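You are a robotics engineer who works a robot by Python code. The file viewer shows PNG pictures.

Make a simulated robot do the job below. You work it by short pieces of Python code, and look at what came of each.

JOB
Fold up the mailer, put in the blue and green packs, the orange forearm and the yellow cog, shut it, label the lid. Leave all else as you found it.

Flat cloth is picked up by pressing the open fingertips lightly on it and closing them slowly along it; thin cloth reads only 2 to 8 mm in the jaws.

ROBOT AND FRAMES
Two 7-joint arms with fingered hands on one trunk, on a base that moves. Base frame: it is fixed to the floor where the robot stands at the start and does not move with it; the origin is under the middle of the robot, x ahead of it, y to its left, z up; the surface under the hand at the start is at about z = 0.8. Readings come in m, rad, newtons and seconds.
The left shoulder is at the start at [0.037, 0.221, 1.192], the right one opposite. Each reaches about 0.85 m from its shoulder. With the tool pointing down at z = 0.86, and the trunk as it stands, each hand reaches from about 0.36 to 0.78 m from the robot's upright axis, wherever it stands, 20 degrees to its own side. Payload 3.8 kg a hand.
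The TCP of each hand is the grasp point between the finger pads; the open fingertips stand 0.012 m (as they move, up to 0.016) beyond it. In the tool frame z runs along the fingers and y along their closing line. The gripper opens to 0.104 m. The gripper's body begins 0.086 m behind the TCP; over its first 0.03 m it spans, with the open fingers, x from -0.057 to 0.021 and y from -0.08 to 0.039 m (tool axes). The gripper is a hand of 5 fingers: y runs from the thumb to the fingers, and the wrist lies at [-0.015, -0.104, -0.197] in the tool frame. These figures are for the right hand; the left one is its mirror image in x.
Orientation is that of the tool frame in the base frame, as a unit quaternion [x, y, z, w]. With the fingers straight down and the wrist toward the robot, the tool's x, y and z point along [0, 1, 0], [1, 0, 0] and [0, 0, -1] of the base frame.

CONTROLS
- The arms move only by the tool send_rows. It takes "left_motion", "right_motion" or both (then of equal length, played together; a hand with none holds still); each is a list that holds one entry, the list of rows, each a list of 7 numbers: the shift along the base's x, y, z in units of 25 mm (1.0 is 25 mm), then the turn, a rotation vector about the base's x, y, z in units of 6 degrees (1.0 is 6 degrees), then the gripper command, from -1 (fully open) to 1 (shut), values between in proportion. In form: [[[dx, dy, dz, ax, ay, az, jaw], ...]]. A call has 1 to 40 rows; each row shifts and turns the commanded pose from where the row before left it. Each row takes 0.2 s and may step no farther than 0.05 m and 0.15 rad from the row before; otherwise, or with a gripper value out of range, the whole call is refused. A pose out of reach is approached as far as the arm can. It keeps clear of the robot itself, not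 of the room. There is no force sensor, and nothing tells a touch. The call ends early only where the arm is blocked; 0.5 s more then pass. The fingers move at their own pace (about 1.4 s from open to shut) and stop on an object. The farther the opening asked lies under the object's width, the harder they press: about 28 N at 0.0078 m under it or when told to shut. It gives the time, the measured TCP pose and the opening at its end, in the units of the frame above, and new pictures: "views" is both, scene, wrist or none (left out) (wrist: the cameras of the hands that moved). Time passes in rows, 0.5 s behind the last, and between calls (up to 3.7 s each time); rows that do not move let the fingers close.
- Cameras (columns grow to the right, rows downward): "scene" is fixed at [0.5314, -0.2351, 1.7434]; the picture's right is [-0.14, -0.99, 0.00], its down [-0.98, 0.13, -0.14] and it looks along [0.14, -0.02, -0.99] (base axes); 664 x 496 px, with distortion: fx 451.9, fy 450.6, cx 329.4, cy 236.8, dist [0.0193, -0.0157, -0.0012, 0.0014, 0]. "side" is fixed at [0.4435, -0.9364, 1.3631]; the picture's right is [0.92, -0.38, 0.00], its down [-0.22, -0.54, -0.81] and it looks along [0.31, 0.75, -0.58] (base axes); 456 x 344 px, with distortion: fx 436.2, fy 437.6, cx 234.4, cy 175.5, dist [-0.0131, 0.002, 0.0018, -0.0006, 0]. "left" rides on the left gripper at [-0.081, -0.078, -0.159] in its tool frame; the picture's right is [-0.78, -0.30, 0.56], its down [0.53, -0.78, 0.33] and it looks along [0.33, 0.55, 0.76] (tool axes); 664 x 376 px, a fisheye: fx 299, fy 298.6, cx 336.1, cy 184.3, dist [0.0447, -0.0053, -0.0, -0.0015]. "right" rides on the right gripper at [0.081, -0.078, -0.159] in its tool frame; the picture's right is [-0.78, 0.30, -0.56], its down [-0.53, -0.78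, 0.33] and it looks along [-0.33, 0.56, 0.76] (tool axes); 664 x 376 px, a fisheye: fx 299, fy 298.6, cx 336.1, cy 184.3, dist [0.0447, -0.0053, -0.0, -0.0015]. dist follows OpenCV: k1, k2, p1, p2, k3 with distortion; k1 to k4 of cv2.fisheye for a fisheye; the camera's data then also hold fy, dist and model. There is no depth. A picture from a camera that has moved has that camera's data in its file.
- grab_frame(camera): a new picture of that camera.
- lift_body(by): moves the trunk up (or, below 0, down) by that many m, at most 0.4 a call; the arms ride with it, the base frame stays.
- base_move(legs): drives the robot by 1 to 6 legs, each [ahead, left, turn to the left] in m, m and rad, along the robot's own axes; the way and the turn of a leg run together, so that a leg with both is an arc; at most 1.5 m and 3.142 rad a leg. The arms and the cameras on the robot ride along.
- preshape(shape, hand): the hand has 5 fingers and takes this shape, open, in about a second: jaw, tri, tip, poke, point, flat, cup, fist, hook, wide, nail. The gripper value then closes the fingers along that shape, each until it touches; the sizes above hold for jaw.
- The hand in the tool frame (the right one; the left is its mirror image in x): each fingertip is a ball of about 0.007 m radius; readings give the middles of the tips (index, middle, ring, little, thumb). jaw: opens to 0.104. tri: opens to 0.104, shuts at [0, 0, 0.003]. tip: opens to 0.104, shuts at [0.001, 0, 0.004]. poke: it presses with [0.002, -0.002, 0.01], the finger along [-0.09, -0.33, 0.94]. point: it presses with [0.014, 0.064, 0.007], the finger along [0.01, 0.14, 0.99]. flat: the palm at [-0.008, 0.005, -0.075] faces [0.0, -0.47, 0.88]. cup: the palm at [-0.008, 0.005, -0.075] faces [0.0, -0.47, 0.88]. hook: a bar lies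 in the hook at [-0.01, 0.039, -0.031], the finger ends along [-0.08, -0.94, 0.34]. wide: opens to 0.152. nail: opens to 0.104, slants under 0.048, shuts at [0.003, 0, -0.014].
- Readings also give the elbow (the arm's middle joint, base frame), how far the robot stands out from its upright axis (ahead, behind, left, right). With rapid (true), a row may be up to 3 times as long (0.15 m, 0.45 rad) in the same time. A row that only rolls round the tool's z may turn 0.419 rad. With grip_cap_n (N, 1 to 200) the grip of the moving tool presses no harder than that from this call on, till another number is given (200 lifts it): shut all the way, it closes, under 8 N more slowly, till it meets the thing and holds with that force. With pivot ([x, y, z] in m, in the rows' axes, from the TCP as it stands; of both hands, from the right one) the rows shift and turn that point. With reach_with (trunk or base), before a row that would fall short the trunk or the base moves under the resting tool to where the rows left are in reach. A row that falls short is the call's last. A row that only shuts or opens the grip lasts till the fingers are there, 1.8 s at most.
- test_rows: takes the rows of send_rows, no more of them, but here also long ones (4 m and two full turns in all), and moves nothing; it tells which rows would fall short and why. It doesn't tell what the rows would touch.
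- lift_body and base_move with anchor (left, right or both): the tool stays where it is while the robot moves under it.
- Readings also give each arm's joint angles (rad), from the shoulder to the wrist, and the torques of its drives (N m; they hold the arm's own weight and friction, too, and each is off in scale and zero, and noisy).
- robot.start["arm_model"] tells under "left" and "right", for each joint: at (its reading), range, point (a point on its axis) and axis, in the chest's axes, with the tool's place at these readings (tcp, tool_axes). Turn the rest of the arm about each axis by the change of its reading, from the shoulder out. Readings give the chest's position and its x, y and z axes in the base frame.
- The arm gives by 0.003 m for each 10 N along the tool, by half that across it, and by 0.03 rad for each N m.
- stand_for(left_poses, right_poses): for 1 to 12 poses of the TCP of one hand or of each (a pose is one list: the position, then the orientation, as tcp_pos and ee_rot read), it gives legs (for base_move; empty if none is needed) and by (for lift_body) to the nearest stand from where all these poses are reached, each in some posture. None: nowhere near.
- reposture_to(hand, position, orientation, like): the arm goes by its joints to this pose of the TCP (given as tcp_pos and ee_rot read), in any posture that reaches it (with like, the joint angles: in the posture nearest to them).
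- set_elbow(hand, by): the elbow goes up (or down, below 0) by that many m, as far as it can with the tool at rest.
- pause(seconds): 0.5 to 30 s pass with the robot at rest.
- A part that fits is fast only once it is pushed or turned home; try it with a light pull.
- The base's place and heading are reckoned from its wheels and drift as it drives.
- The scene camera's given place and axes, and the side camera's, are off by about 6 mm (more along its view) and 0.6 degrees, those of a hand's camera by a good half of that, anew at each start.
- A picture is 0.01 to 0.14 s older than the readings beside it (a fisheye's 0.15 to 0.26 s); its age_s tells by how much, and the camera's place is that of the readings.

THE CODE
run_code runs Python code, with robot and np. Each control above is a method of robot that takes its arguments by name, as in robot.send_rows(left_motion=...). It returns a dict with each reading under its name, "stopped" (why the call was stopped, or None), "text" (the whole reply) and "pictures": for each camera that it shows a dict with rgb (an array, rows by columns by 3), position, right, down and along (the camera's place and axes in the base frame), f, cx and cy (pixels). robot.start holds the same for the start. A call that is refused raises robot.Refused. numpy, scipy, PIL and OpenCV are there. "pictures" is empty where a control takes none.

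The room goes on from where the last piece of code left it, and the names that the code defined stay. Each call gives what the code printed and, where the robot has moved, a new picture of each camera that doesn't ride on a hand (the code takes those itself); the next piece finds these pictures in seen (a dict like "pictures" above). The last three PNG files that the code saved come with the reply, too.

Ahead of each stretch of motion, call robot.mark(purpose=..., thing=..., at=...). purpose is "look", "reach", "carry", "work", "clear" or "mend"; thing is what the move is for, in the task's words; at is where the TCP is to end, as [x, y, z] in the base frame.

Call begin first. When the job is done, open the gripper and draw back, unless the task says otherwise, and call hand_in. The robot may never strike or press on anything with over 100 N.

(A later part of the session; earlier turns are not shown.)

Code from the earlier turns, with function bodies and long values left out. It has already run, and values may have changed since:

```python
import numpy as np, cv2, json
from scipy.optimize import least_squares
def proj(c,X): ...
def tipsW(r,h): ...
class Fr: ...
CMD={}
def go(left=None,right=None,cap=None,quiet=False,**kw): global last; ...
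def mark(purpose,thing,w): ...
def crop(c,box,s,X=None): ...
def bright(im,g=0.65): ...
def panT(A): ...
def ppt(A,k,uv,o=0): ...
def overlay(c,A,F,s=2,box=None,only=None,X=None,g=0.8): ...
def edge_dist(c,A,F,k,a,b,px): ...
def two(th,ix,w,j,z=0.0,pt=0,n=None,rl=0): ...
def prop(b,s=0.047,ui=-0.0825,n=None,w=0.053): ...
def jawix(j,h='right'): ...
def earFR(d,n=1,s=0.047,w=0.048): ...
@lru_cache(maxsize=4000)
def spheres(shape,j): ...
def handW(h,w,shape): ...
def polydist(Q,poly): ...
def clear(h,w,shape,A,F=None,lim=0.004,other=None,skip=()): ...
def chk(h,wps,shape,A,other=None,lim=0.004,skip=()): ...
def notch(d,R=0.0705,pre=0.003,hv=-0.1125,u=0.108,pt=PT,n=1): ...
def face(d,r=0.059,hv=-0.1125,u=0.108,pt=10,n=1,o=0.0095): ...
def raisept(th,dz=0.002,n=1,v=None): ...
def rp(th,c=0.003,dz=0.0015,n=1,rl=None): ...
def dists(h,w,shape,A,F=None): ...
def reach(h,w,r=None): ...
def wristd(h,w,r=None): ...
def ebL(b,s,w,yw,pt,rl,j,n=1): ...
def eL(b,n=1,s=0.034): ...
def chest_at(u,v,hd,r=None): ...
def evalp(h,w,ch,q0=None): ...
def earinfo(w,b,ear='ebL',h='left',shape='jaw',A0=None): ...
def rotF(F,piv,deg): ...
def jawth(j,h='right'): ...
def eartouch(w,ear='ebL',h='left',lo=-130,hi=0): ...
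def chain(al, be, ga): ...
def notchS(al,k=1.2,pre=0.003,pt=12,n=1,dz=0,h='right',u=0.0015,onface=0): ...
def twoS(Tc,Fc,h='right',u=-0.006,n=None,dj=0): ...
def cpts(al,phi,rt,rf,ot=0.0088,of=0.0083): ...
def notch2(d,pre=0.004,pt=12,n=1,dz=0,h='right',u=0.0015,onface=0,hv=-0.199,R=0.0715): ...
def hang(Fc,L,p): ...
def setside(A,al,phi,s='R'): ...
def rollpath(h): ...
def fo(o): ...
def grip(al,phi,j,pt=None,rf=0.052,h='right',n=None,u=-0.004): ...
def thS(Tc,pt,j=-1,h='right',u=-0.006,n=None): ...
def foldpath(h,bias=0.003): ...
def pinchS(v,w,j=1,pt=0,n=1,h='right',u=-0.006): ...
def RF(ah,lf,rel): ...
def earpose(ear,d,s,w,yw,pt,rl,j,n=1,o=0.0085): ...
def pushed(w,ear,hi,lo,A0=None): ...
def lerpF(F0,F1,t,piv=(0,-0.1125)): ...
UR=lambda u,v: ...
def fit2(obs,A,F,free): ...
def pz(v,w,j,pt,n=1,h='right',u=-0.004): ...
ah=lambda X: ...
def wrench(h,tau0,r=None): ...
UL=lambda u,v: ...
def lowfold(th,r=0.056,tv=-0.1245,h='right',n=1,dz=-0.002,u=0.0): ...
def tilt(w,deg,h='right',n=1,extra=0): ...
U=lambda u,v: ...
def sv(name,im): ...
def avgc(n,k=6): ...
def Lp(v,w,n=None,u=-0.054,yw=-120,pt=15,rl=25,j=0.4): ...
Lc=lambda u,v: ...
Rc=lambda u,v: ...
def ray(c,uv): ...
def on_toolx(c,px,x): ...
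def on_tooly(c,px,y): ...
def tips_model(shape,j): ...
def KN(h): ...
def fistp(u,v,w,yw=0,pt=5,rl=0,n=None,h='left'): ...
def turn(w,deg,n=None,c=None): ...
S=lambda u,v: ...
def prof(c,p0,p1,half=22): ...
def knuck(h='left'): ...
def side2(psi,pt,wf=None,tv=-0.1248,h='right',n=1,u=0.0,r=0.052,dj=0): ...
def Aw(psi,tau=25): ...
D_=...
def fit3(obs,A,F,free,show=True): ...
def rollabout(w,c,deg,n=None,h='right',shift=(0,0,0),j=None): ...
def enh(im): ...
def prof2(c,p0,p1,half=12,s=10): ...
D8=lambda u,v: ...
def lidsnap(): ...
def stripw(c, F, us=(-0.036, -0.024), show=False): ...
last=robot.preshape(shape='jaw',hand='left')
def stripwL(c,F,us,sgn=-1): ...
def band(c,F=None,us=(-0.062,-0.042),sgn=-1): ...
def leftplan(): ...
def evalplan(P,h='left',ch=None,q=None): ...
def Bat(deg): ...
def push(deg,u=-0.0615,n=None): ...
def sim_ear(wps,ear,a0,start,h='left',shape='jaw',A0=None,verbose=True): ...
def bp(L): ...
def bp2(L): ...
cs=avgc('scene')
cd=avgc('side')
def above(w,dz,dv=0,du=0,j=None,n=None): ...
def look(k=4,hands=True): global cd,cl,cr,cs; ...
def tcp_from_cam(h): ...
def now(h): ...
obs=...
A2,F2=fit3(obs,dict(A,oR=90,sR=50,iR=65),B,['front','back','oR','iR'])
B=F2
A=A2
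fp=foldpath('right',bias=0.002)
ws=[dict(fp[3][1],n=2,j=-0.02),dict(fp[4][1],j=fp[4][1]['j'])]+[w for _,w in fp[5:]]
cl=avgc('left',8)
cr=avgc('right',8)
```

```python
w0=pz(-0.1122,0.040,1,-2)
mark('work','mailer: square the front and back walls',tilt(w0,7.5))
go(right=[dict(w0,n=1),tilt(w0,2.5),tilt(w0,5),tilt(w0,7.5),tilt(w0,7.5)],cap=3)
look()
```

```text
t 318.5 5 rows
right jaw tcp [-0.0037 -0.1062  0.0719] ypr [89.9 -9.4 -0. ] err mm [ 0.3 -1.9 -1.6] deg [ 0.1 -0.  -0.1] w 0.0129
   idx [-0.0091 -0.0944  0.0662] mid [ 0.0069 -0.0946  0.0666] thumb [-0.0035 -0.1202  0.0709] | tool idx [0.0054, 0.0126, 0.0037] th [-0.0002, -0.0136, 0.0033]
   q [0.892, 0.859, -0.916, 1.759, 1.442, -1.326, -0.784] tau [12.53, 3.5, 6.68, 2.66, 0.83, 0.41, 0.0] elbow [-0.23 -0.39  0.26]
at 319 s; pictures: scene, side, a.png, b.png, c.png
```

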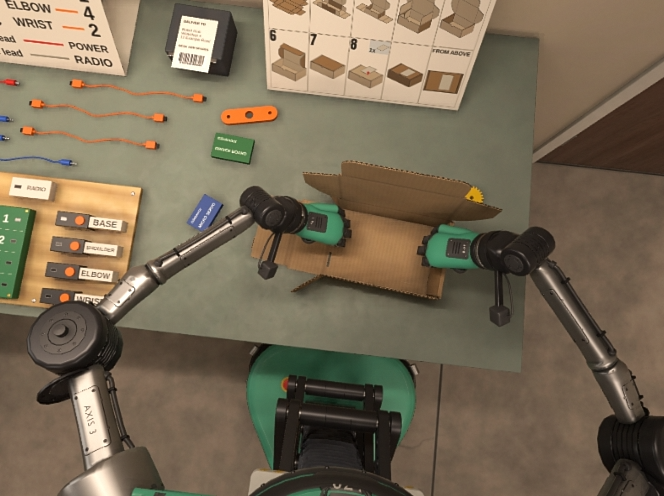

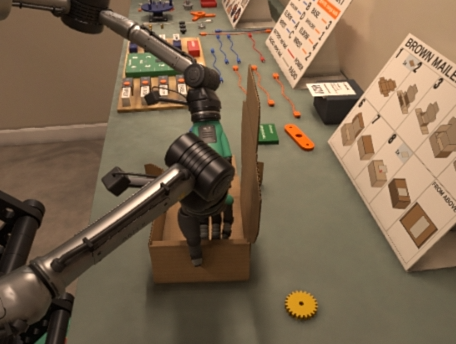

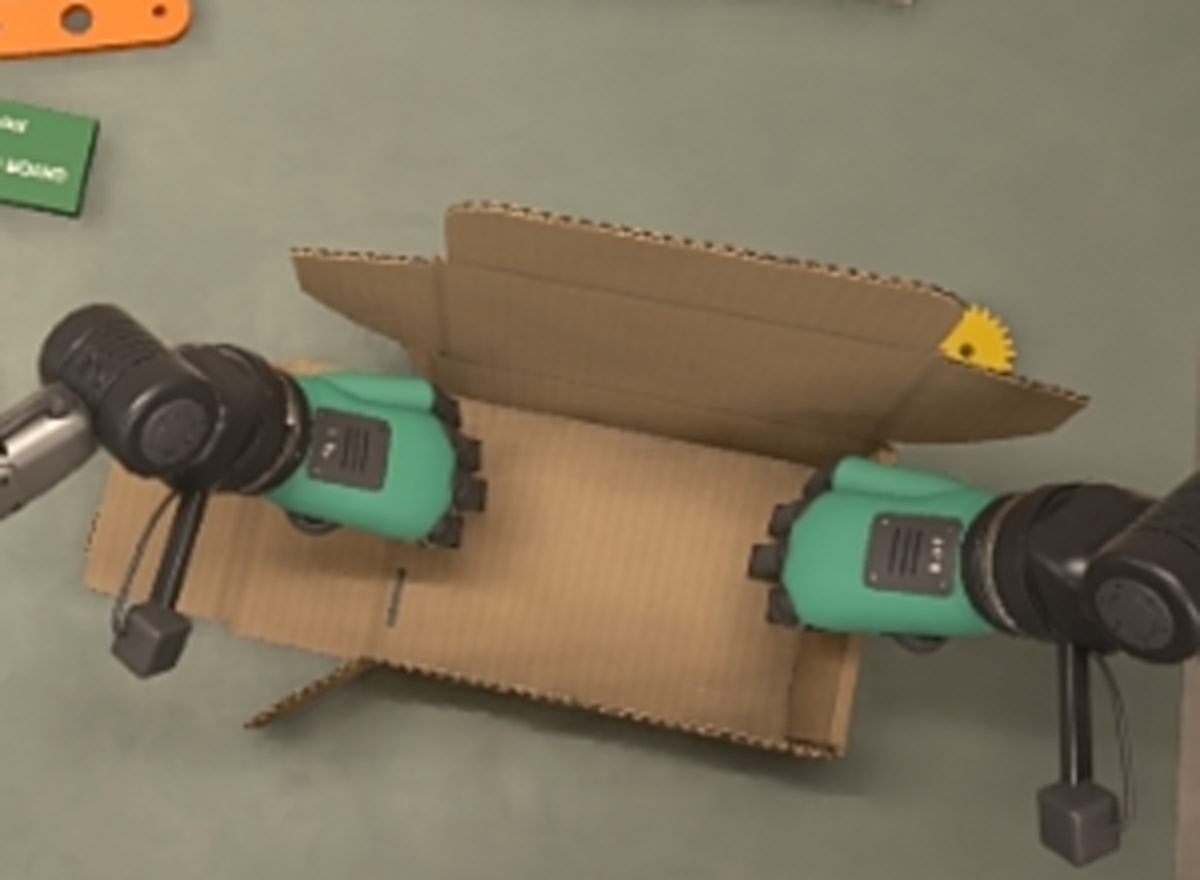

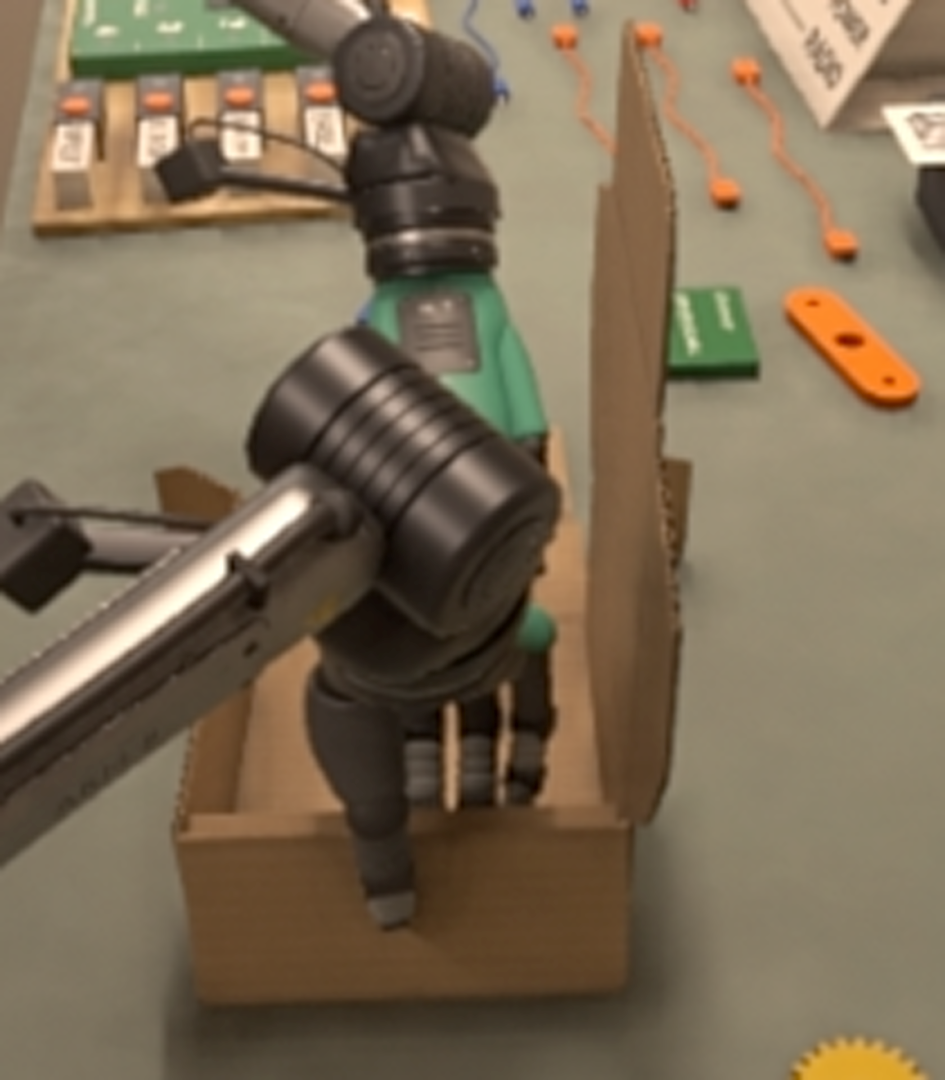

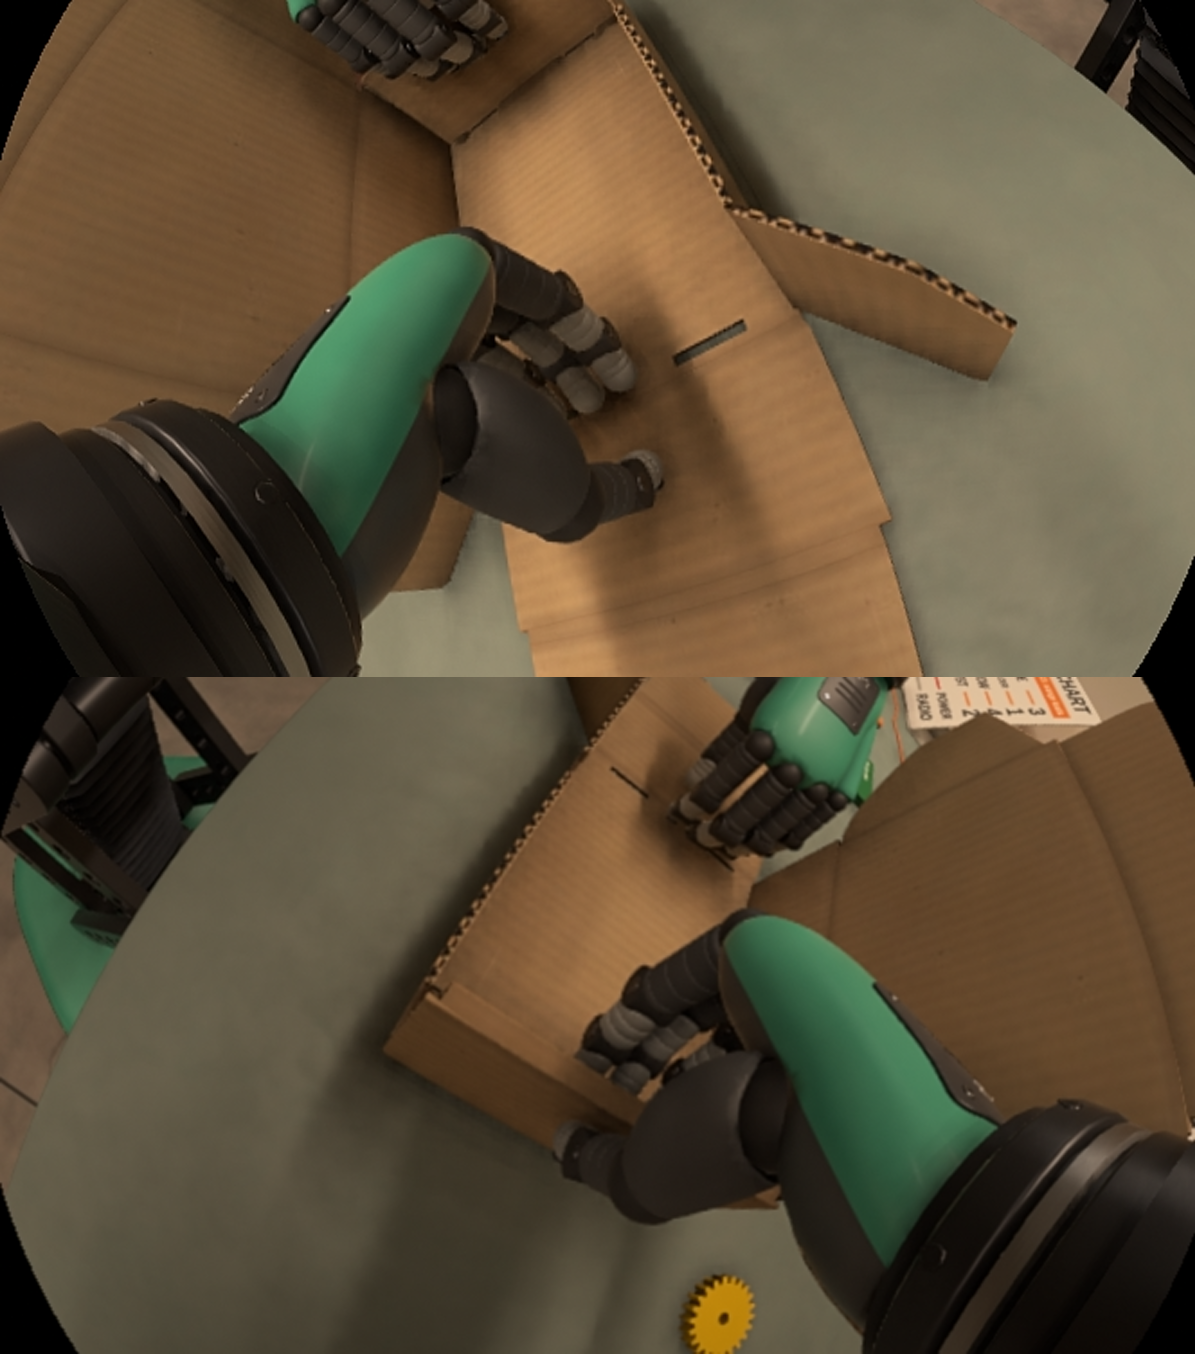

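```python
def fit4(obs,A,F,free,show=True):
    # tilt about the left crease: roll<0 lifts the right end
    def un(x):
        A2=dict(A); A2.update({k:x[3+i] for i,k in enumerate(free)}); A2['h']=0.1165*np.sin(np.radians(-A2['roll'])); return A2,Fr(F.cen+x[:2],F.yaw+x[2])
    def f(x):
        A2,F2=un(x); return np.concatenate([proj(c,F2.w(ppt(A2,k,uv)))[0]-np.array(px) for c,k,uv,px in obs])
    s=least_squares(f,np.r_[0,0,0,[A.get(k,0)+0.0 for k in free]],x_scale=np.r_[.001,.001,.01,[1 for k in free]])
    A2,F2=un(s.x); print('cen',F2.cen,'yaw',round(np.degrees(F2.yaw),2),{k:round(float(A2[k]),1) for k in free},'res',np.round(f(s.x),1)); return A2,F2
obs=[(cs,'base',(-0.0395,0.109),S(396,598)),(cs,'front',(-0.149,0.1125),S(362,661)),(cs,'front',(-0.149,-0.1125),S(830,754)),(cs,'oR',(-0.0755,-0.191),S(843,752)),
(cd,'oR',(0.0755,-0.1165),D_(626,986)),(cd,'oR',(-0.0755,-0.1165),D_(200,1002)),(cd,'oR',(0.0755,-0.191),D_(634,824)),(cd,'oR',(-0.0755,-0.191),D_(176,838)),(cs,'tuck',(0.293,0.1),S(446,259)),(cs,'dR',(0.2645,-0.17),S(1088,400)),(cs,'dL',(0.2645,0.17),S(291,251)),
(cr,'oR',(-0.0755,-0.1165),Rc(385,1049)),(cr,'oR',(-0.0755,-0.191),Rc(424,994))]
A2,F2=fit4(obs,dict(A,oR=90,sR=45,iR=135,roll=-4),B,['front','back','oR','roll'])
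print(B.b(np.r_[F2.cen,0.799]))
Rb,tb=panT(A2)['base']; Tt=(F2.b(tipsW(last,'right'))-tb)@Rb; print(Tt)
cl=avgc('left',8); cr=avgc('right',8)
sv('a.png',bright(crop(cl,(240,0,360,95),10),0.6)); sv('b.png',bright(crop(cr,(205,135,375,250),7),0.7)); sv('c.png',overlay(cs,A2,F2,4,(230,110,530,330)))
```

```text
cen [ 0.6154 -0.3622] yaw -19.68 {'front': 86.4, 'back': 87.7, 'oR': 89.5, 'roll': -4.3} res [ 0.6  0.1  0.5 -0.5  0.8  0.7  0.2  0.2  0.6  0.3  0.3  0.2 -0.4  0.4  0.7  0.6 -0.3 -0.  -0.  -0.2 -0.6  0.1 -1.2 -1.3  0.9  0.2]
[0.0003 0.     0.    ]
[[-0.0098 -0.0984  0.0489]
 [ 0.0062 -0.0986  0.0493]
 [ 0.024  -0.0982  0.0525]
 [ 0.0377 -0.0993  0.0658]
 [-0.0043 -0.1245  0.0516]]
at 319 s; pictures: a.png, b.png, c.png
```

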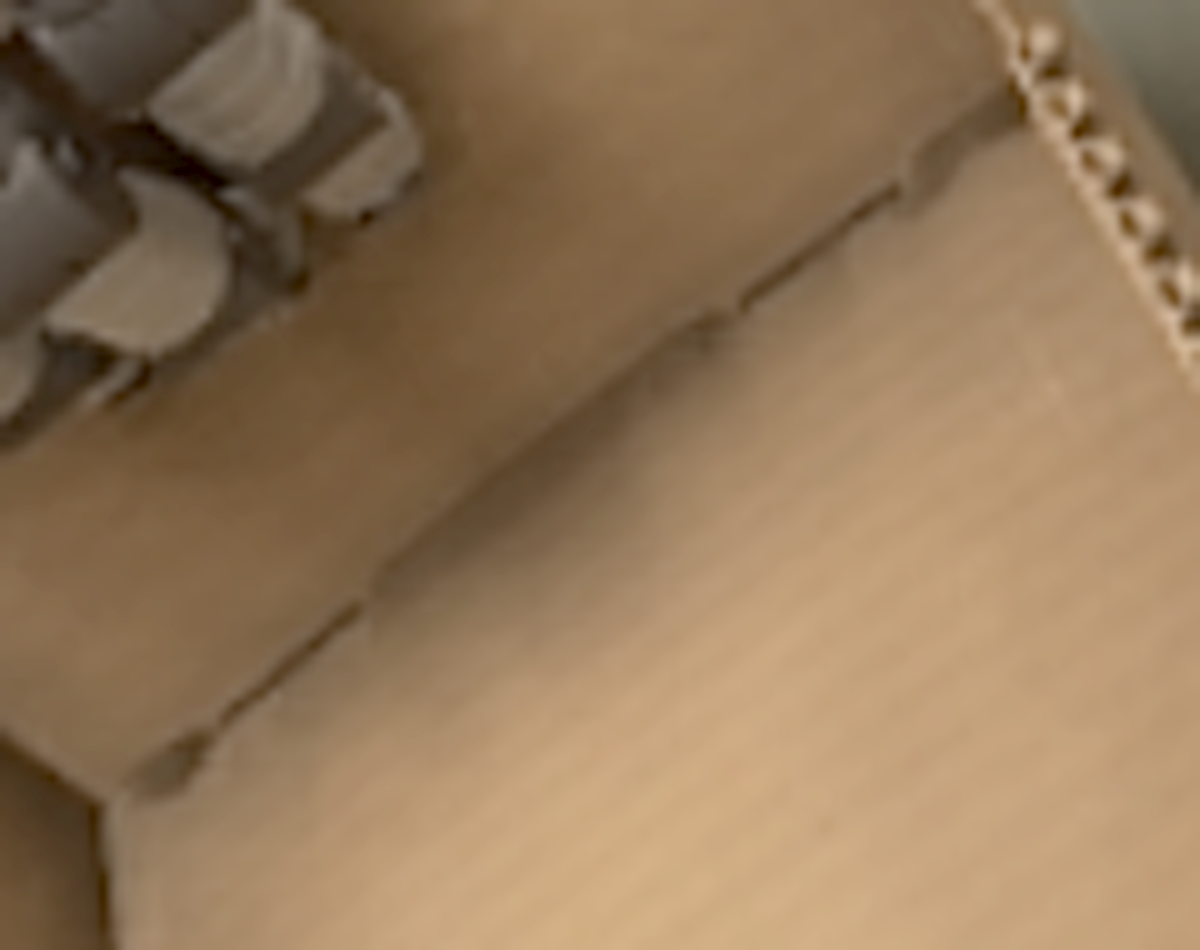

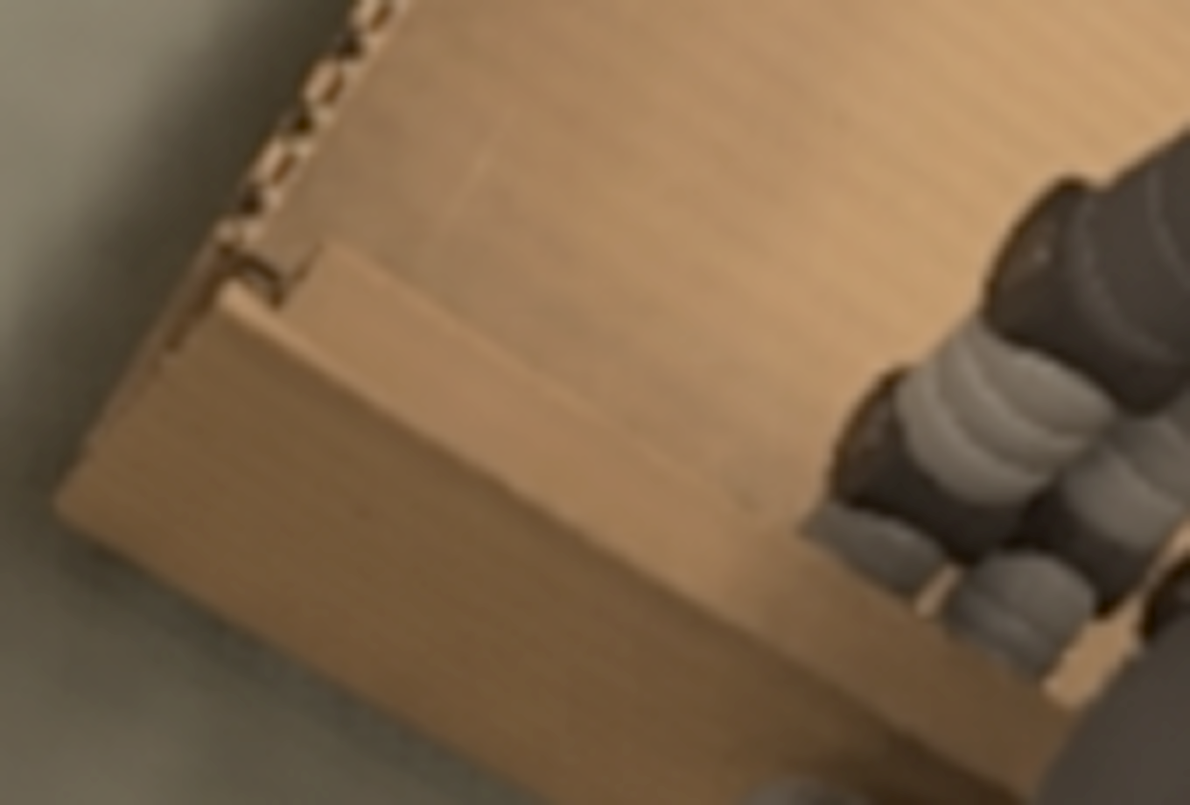

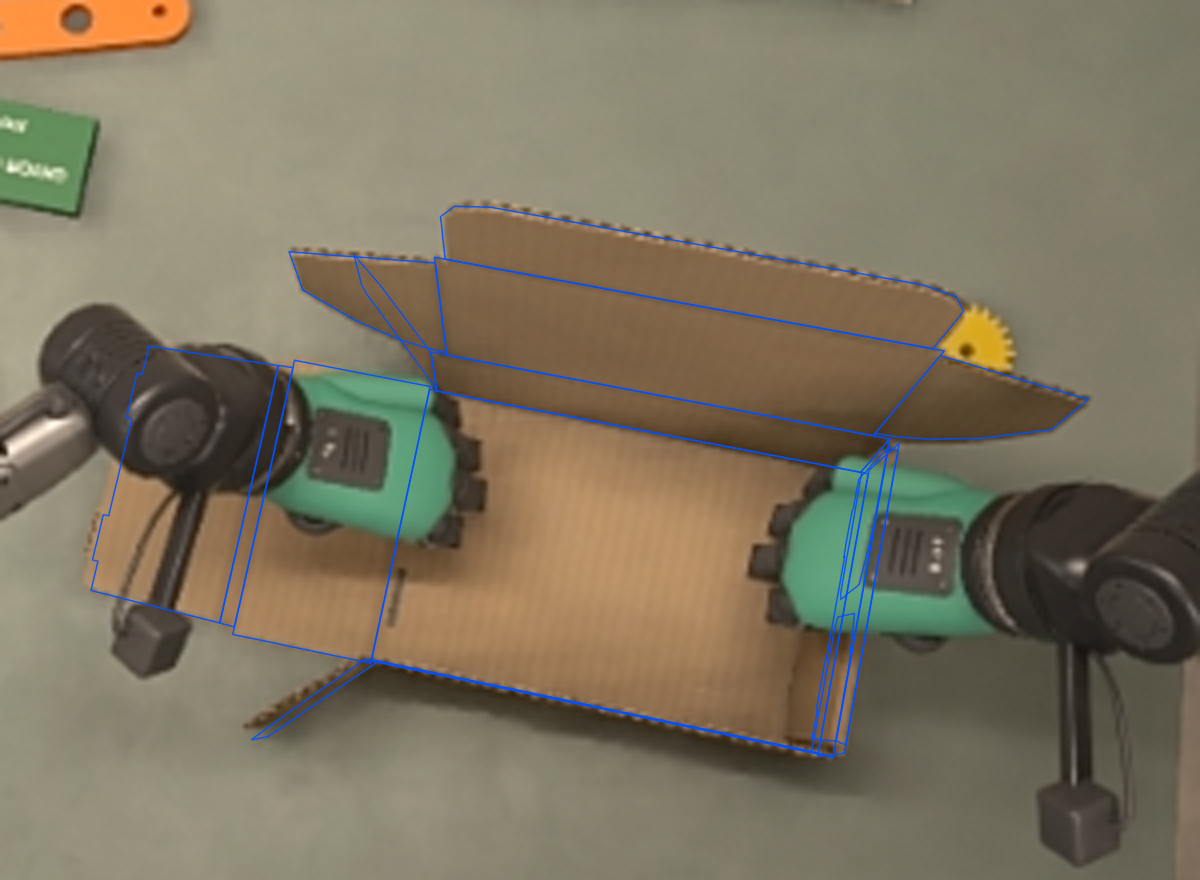

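```python
w1=pz(-0.1115,0.052,1,-5)
mark('work','mailer: square the walls and draw the right tabs down into their slots',pz(-0.108,0.032,1,-11))
go(right=[tilt(w1,6.0),tilt(w1,7.6),tilt(w1,7.6)],cap=4.5)
w2=pz(-0.1085,0.053,1,-7); w3=pz(-0.108,0.052,1,-11)
go(right=[tilt(w2,7.2),tilt(w2,7.2),tilt(w2,4.5),tilt(pz(-0.1085,0.053,1,-9),2.0),w3,pz(-0.108,0.046,1,-11),pz(-0.108,0.039,1,-11),pz(-0.108,0.032,1,-11)],cap=12)
look(6)
```

```text
t 320.4 3 rows
right jaw tcp [-0.0045 -0.1036  0.0843] ypr [ 90.  -12.5   0.2] err mm [-0.5 -1.8 -1.3] deg [ 0.1  0.2 -0. ] w 0.0122
   idx [-0.0101 -0.093   0.078 ] mid [ 0.0059 -0.0925  0.0793] thumb [-0.0047 -0.1159  0.0841] | tool idx [0.0055, 0.0117, 0.0039] th [0.0002, -0.012, 0.0029]
   q [0.937, 0.834, -0.935, 1.77, 1.41, -1.389, -0.728] tau [13.02, 3.17, 7.14, 3.19, 1.01, 0.53, 0.07] elbow [-0.22 -0.39  0.26]
t 322.5 8 rows
right jaw tcp [-0.0049 -0.1096  0.0416] ypr [ 89.9 -11.1  -0.1] err mm [-0.9 -2.3  5.7] deg [-0.1 -0.1 -0.1] w 0.01
   idx [-0.0112 -0.1029  0.0373] mid [ 0.0061 -0.1012  0.0375] thumb [-0.0051 -0.1221  0.0423] | tool idx [0.0063, 0.0074, 0.0029] th [0.0002, -0.0124, 0.0017]
   q [0.88, 0.85, -0.972, 1.721, 1.405, -1.278, -0.805] tau [7.82, -2.11, 3.02, 3.23, 1.37, 1.52, -0.01] elbow [-0.23 -0.39  0.26]
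at 322 s; pictures: scene, side, a.png, b.png, c.png
```

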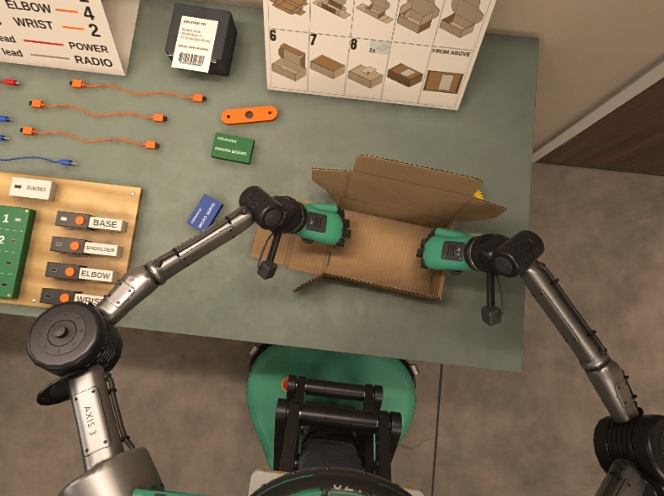

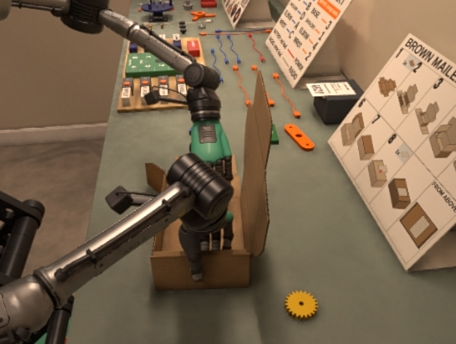

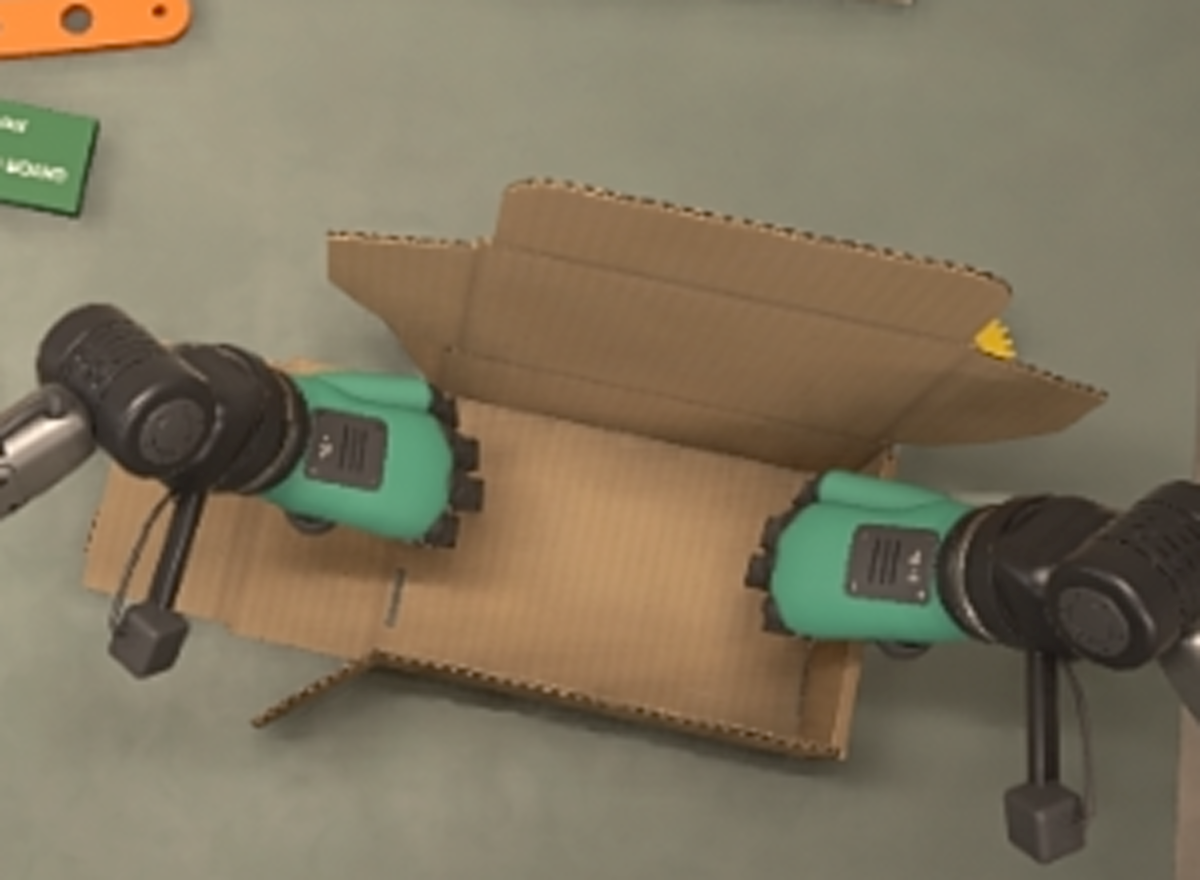

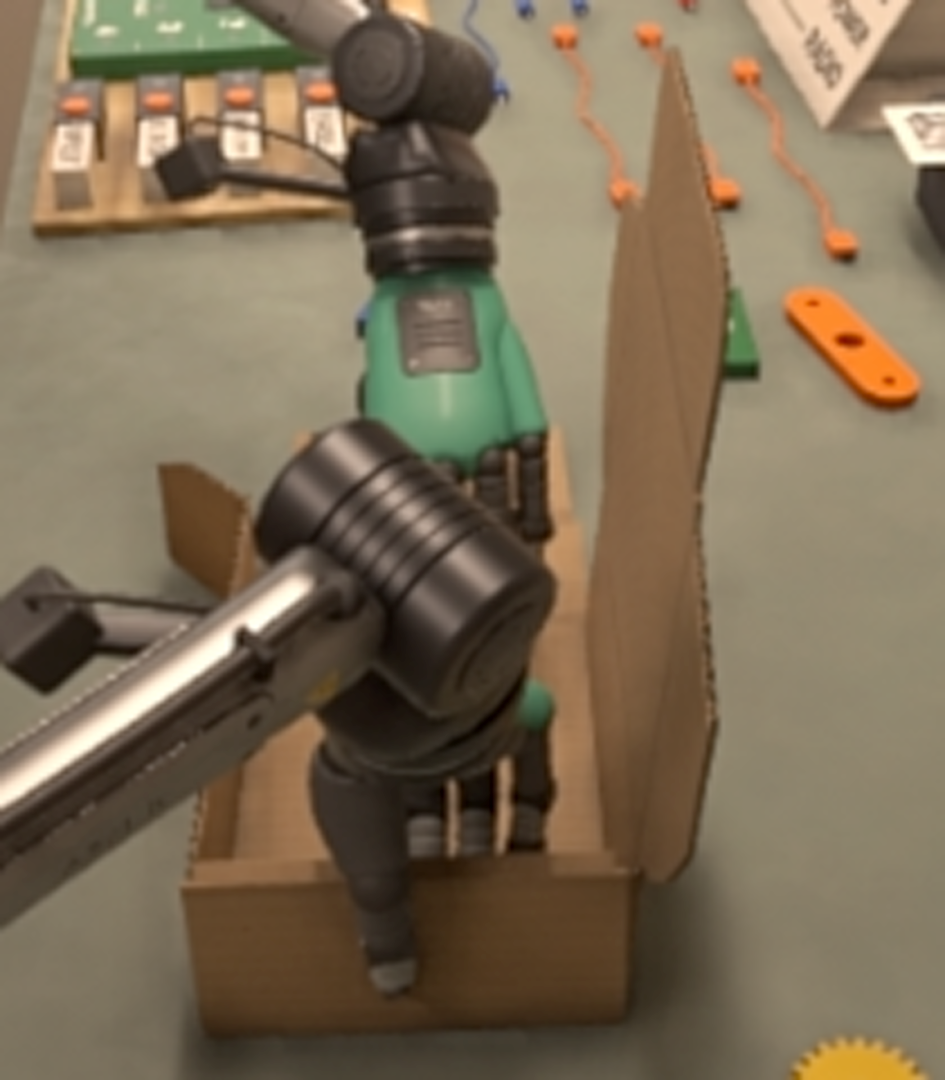

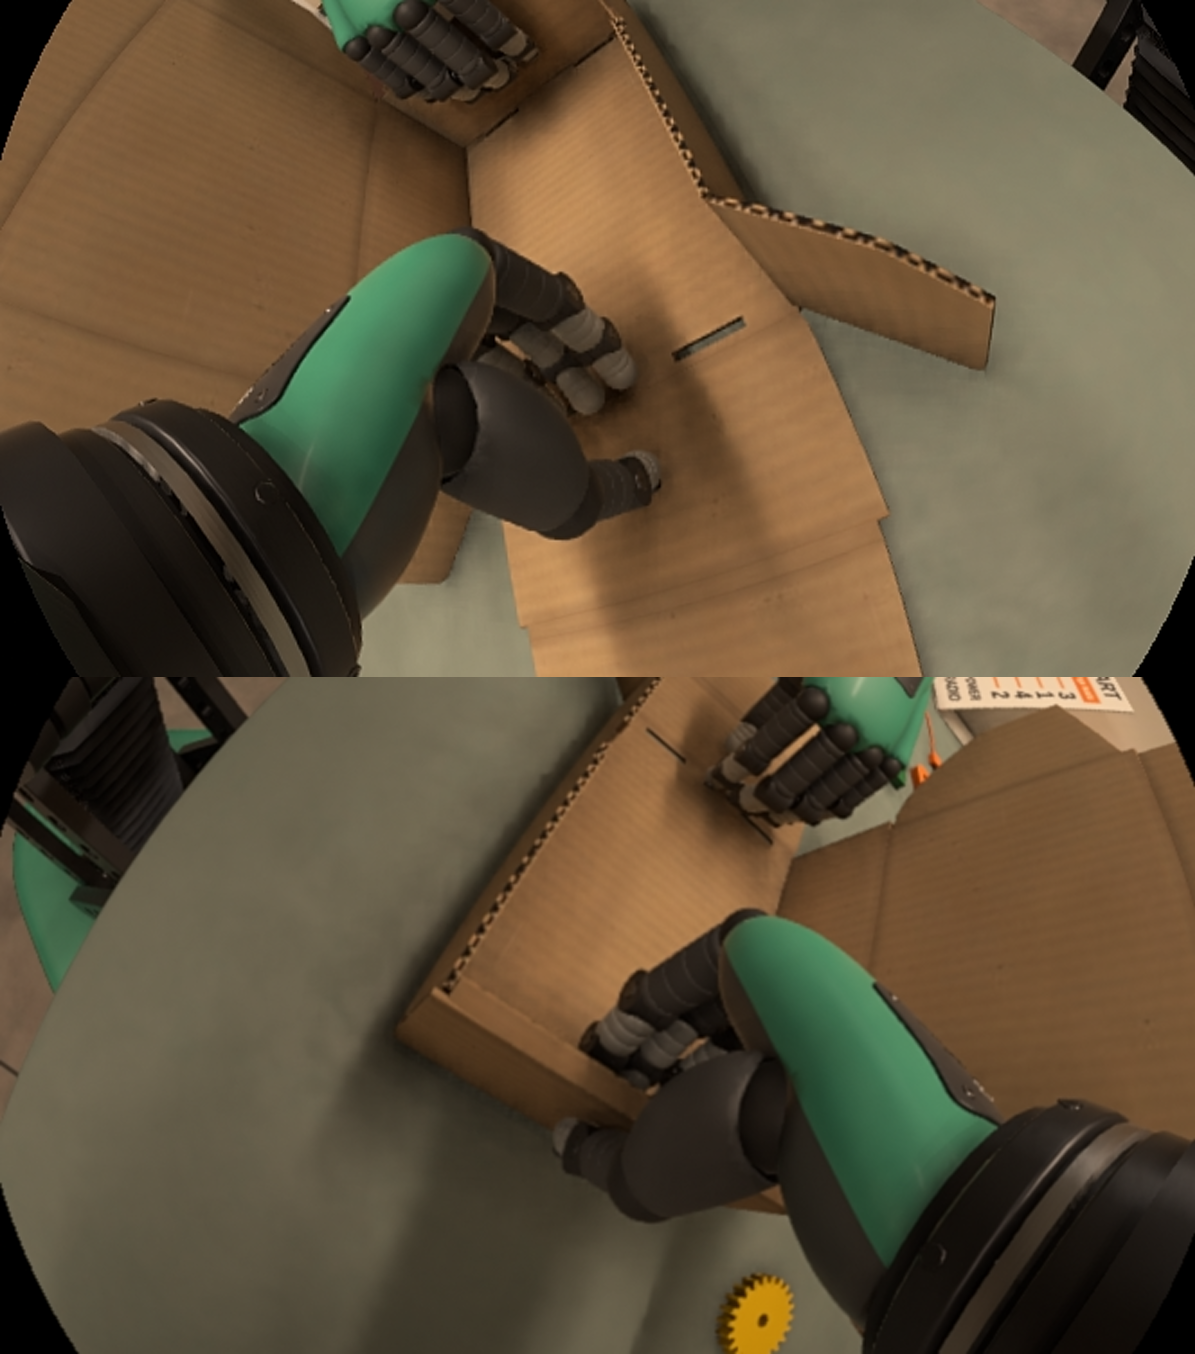

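```python
obs=[(cs,'base',(-0.0395,0.109),S(396,597)),(cs,'front',(-0.149,0.1125),S(371,656)),(cs,'front',(-0.149,-0.1125),S(836,753)),(cs,'oR',(-0.0755,-0.191),S(845,758)),
(cd,'oR',(0.0755,-0.1165),D_(626,1020)),(cd,'oR',(-0.0755,-0.1165),D_(203,1034)),(cd,'oR',(0.0755,-0.191),D_(638,872)),(cd,'oR',(-0.0755,-0.191),D_(182,886)),(cs,'tuck',(0.293,0.1),S(493,243)),(cs,'dR',(0.2645,-0.17),S(1107,396)),(cs,'dL',(0.2645,0.17),S(327,234)),
(cr,'oR',(-0.0755,-0.1165),Rc(397,1027)),(cr,'oR',(-0.0755,-0.191),Rc(434,990))]
A2,F2=fit3(obs,dict(A,oR=90,sR=45,iR=135,roll=0),B,['front','back','oR'])
print(B.b(np.r_[F2.cen,0.799])); print(band(cr,F2))
sv('a.png',bright(crop(cl,(250,0,370,95),10),0.6)); sv('b.png',bright(crop(cr,(205,135,375,250),7),0.7)); sv('c.png',bright(crop(cs,(410,210,470,310),11),0.7))
```

```text
cen [ 0.617  -0.3619] yaw -19.98 {'front': 87.3, 'back': 85.3, 'oR': 89.2} res [ 0.2 -0.7  0.6 -0.4 -0.2  0.5  0.2 -1.1  0.9 -0.   1.3 -0.1 -0.7  0.8  0.8  0.7 -1.3 -0.3 -0.4  0.2 -0.7 -0.4 -0.9  0.5 -0.5 -0.6]
[0.0017 0.0009 0.    ]
{'v0': np.float64(-0.1192), 'v1': np.float64(-0.11), 'width': np.float64(8.72), 'el': np.float64(71.5), 'tau': np.float64(-18.5)}
at 322 s; pictures: a.png, b.png, c.png
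```

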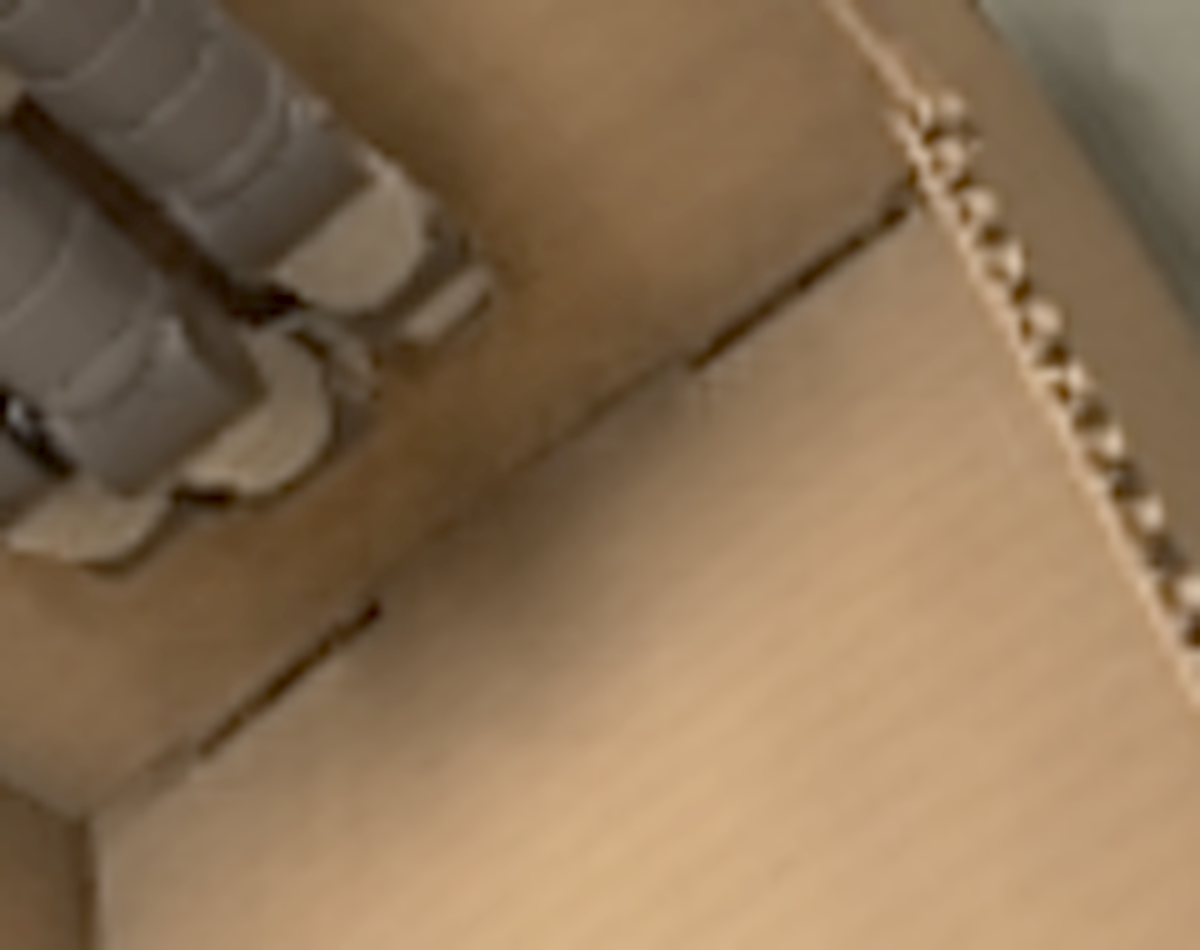

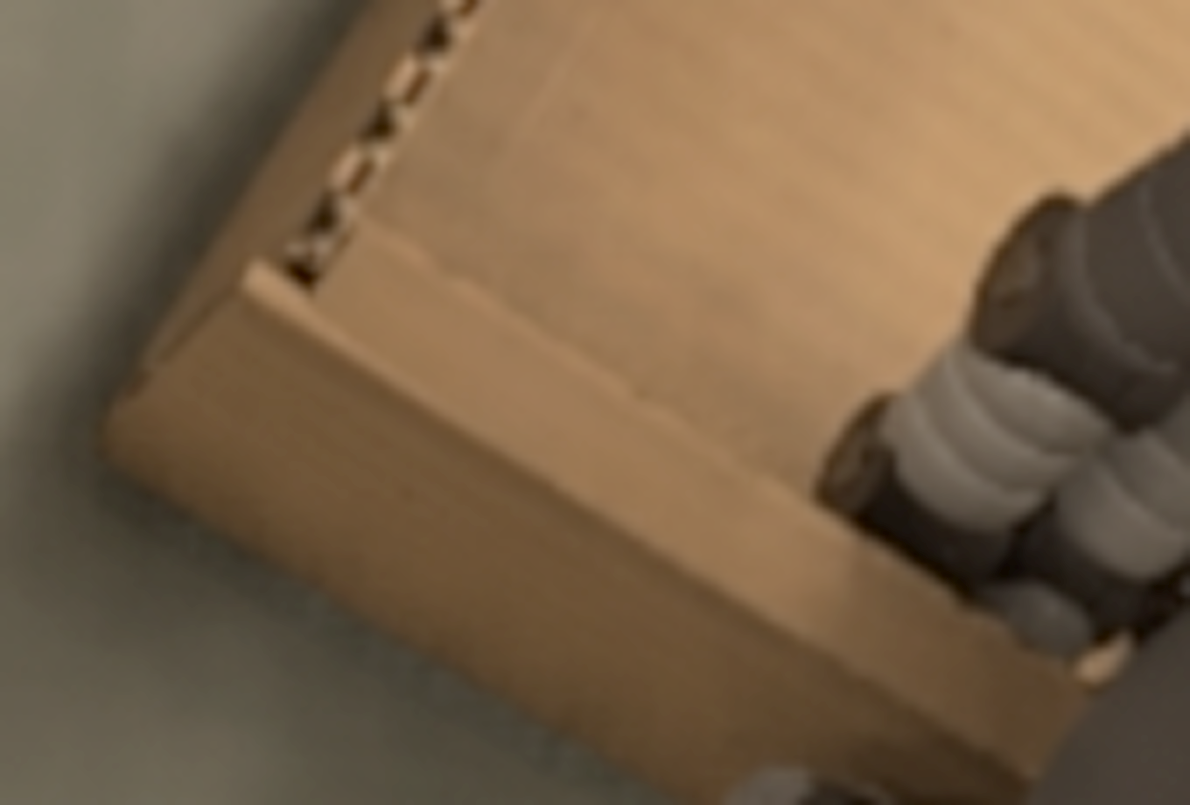

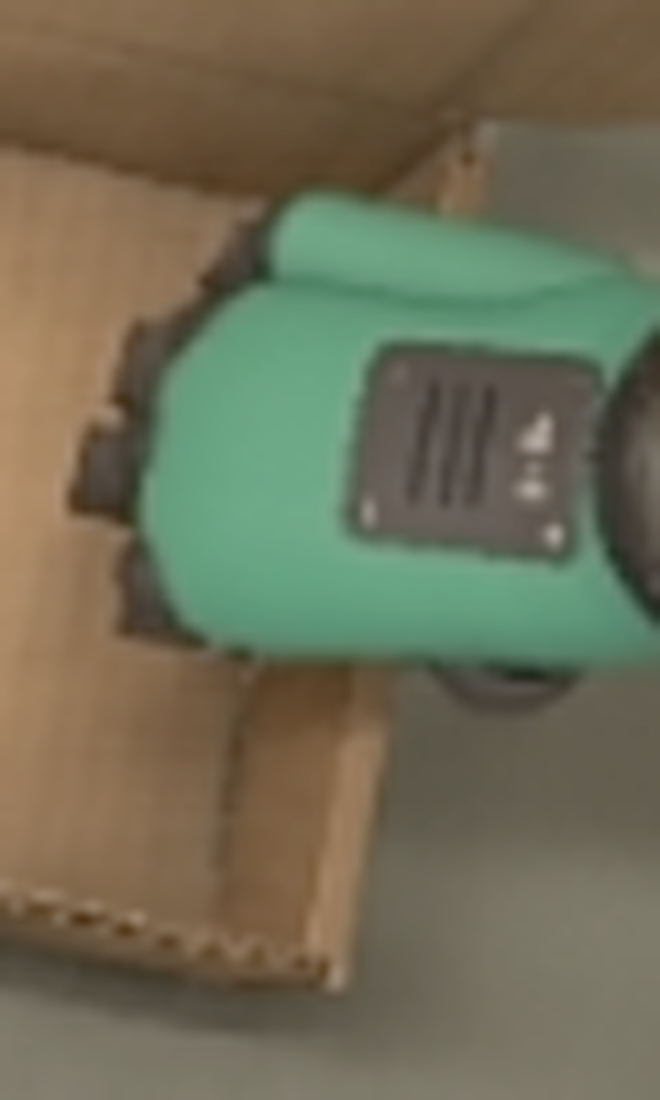

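```python
wA=pz(-0.108,0.032,1,-11); wB=pz(-0.108,0.027,1,-11,n=3)
go(right=[wA,wA,wB],cap=4)
look(6)
sv('a.png',bright(crop(cl,(250,0,370,95),10),0.6)); sv('b.png',bright(crop(cr,(205,115,375,230),7),0.7)); sv('c.png',bright(crop(cs,(230,110,530,330),4),0.8))
```

```text
t 324.0 5 rows
right jaw tcp [-0.0049 -0.1073  0.0339] ypr [ 89.8 -10.8  -0.1] err mm [-0.9 -0.1  3. ] deg [ 0.2 -0.1 -0.2] w 0.0109
   idx [-0.0107 -0.0967  0.0274] mid [ 0.0067 -0.0968  0.0286] thumb [-0.0053 -0.1225  0.0332] | tool idx [0.0059, 0.0116, 0.0044] th [0.0004, -0.0148, 0.0035]
   q [0.873, 0.841, -0.977, 1.71, 1.4, -1.267, -0.812] tau [9.65, 0.28, 4.63, 2.7, 0.96, 1.03, -0.03] elbow [-0.24 -0.39  0.26]
at 324 s; pictures: scene, side, a.png, b.png, c.png
```

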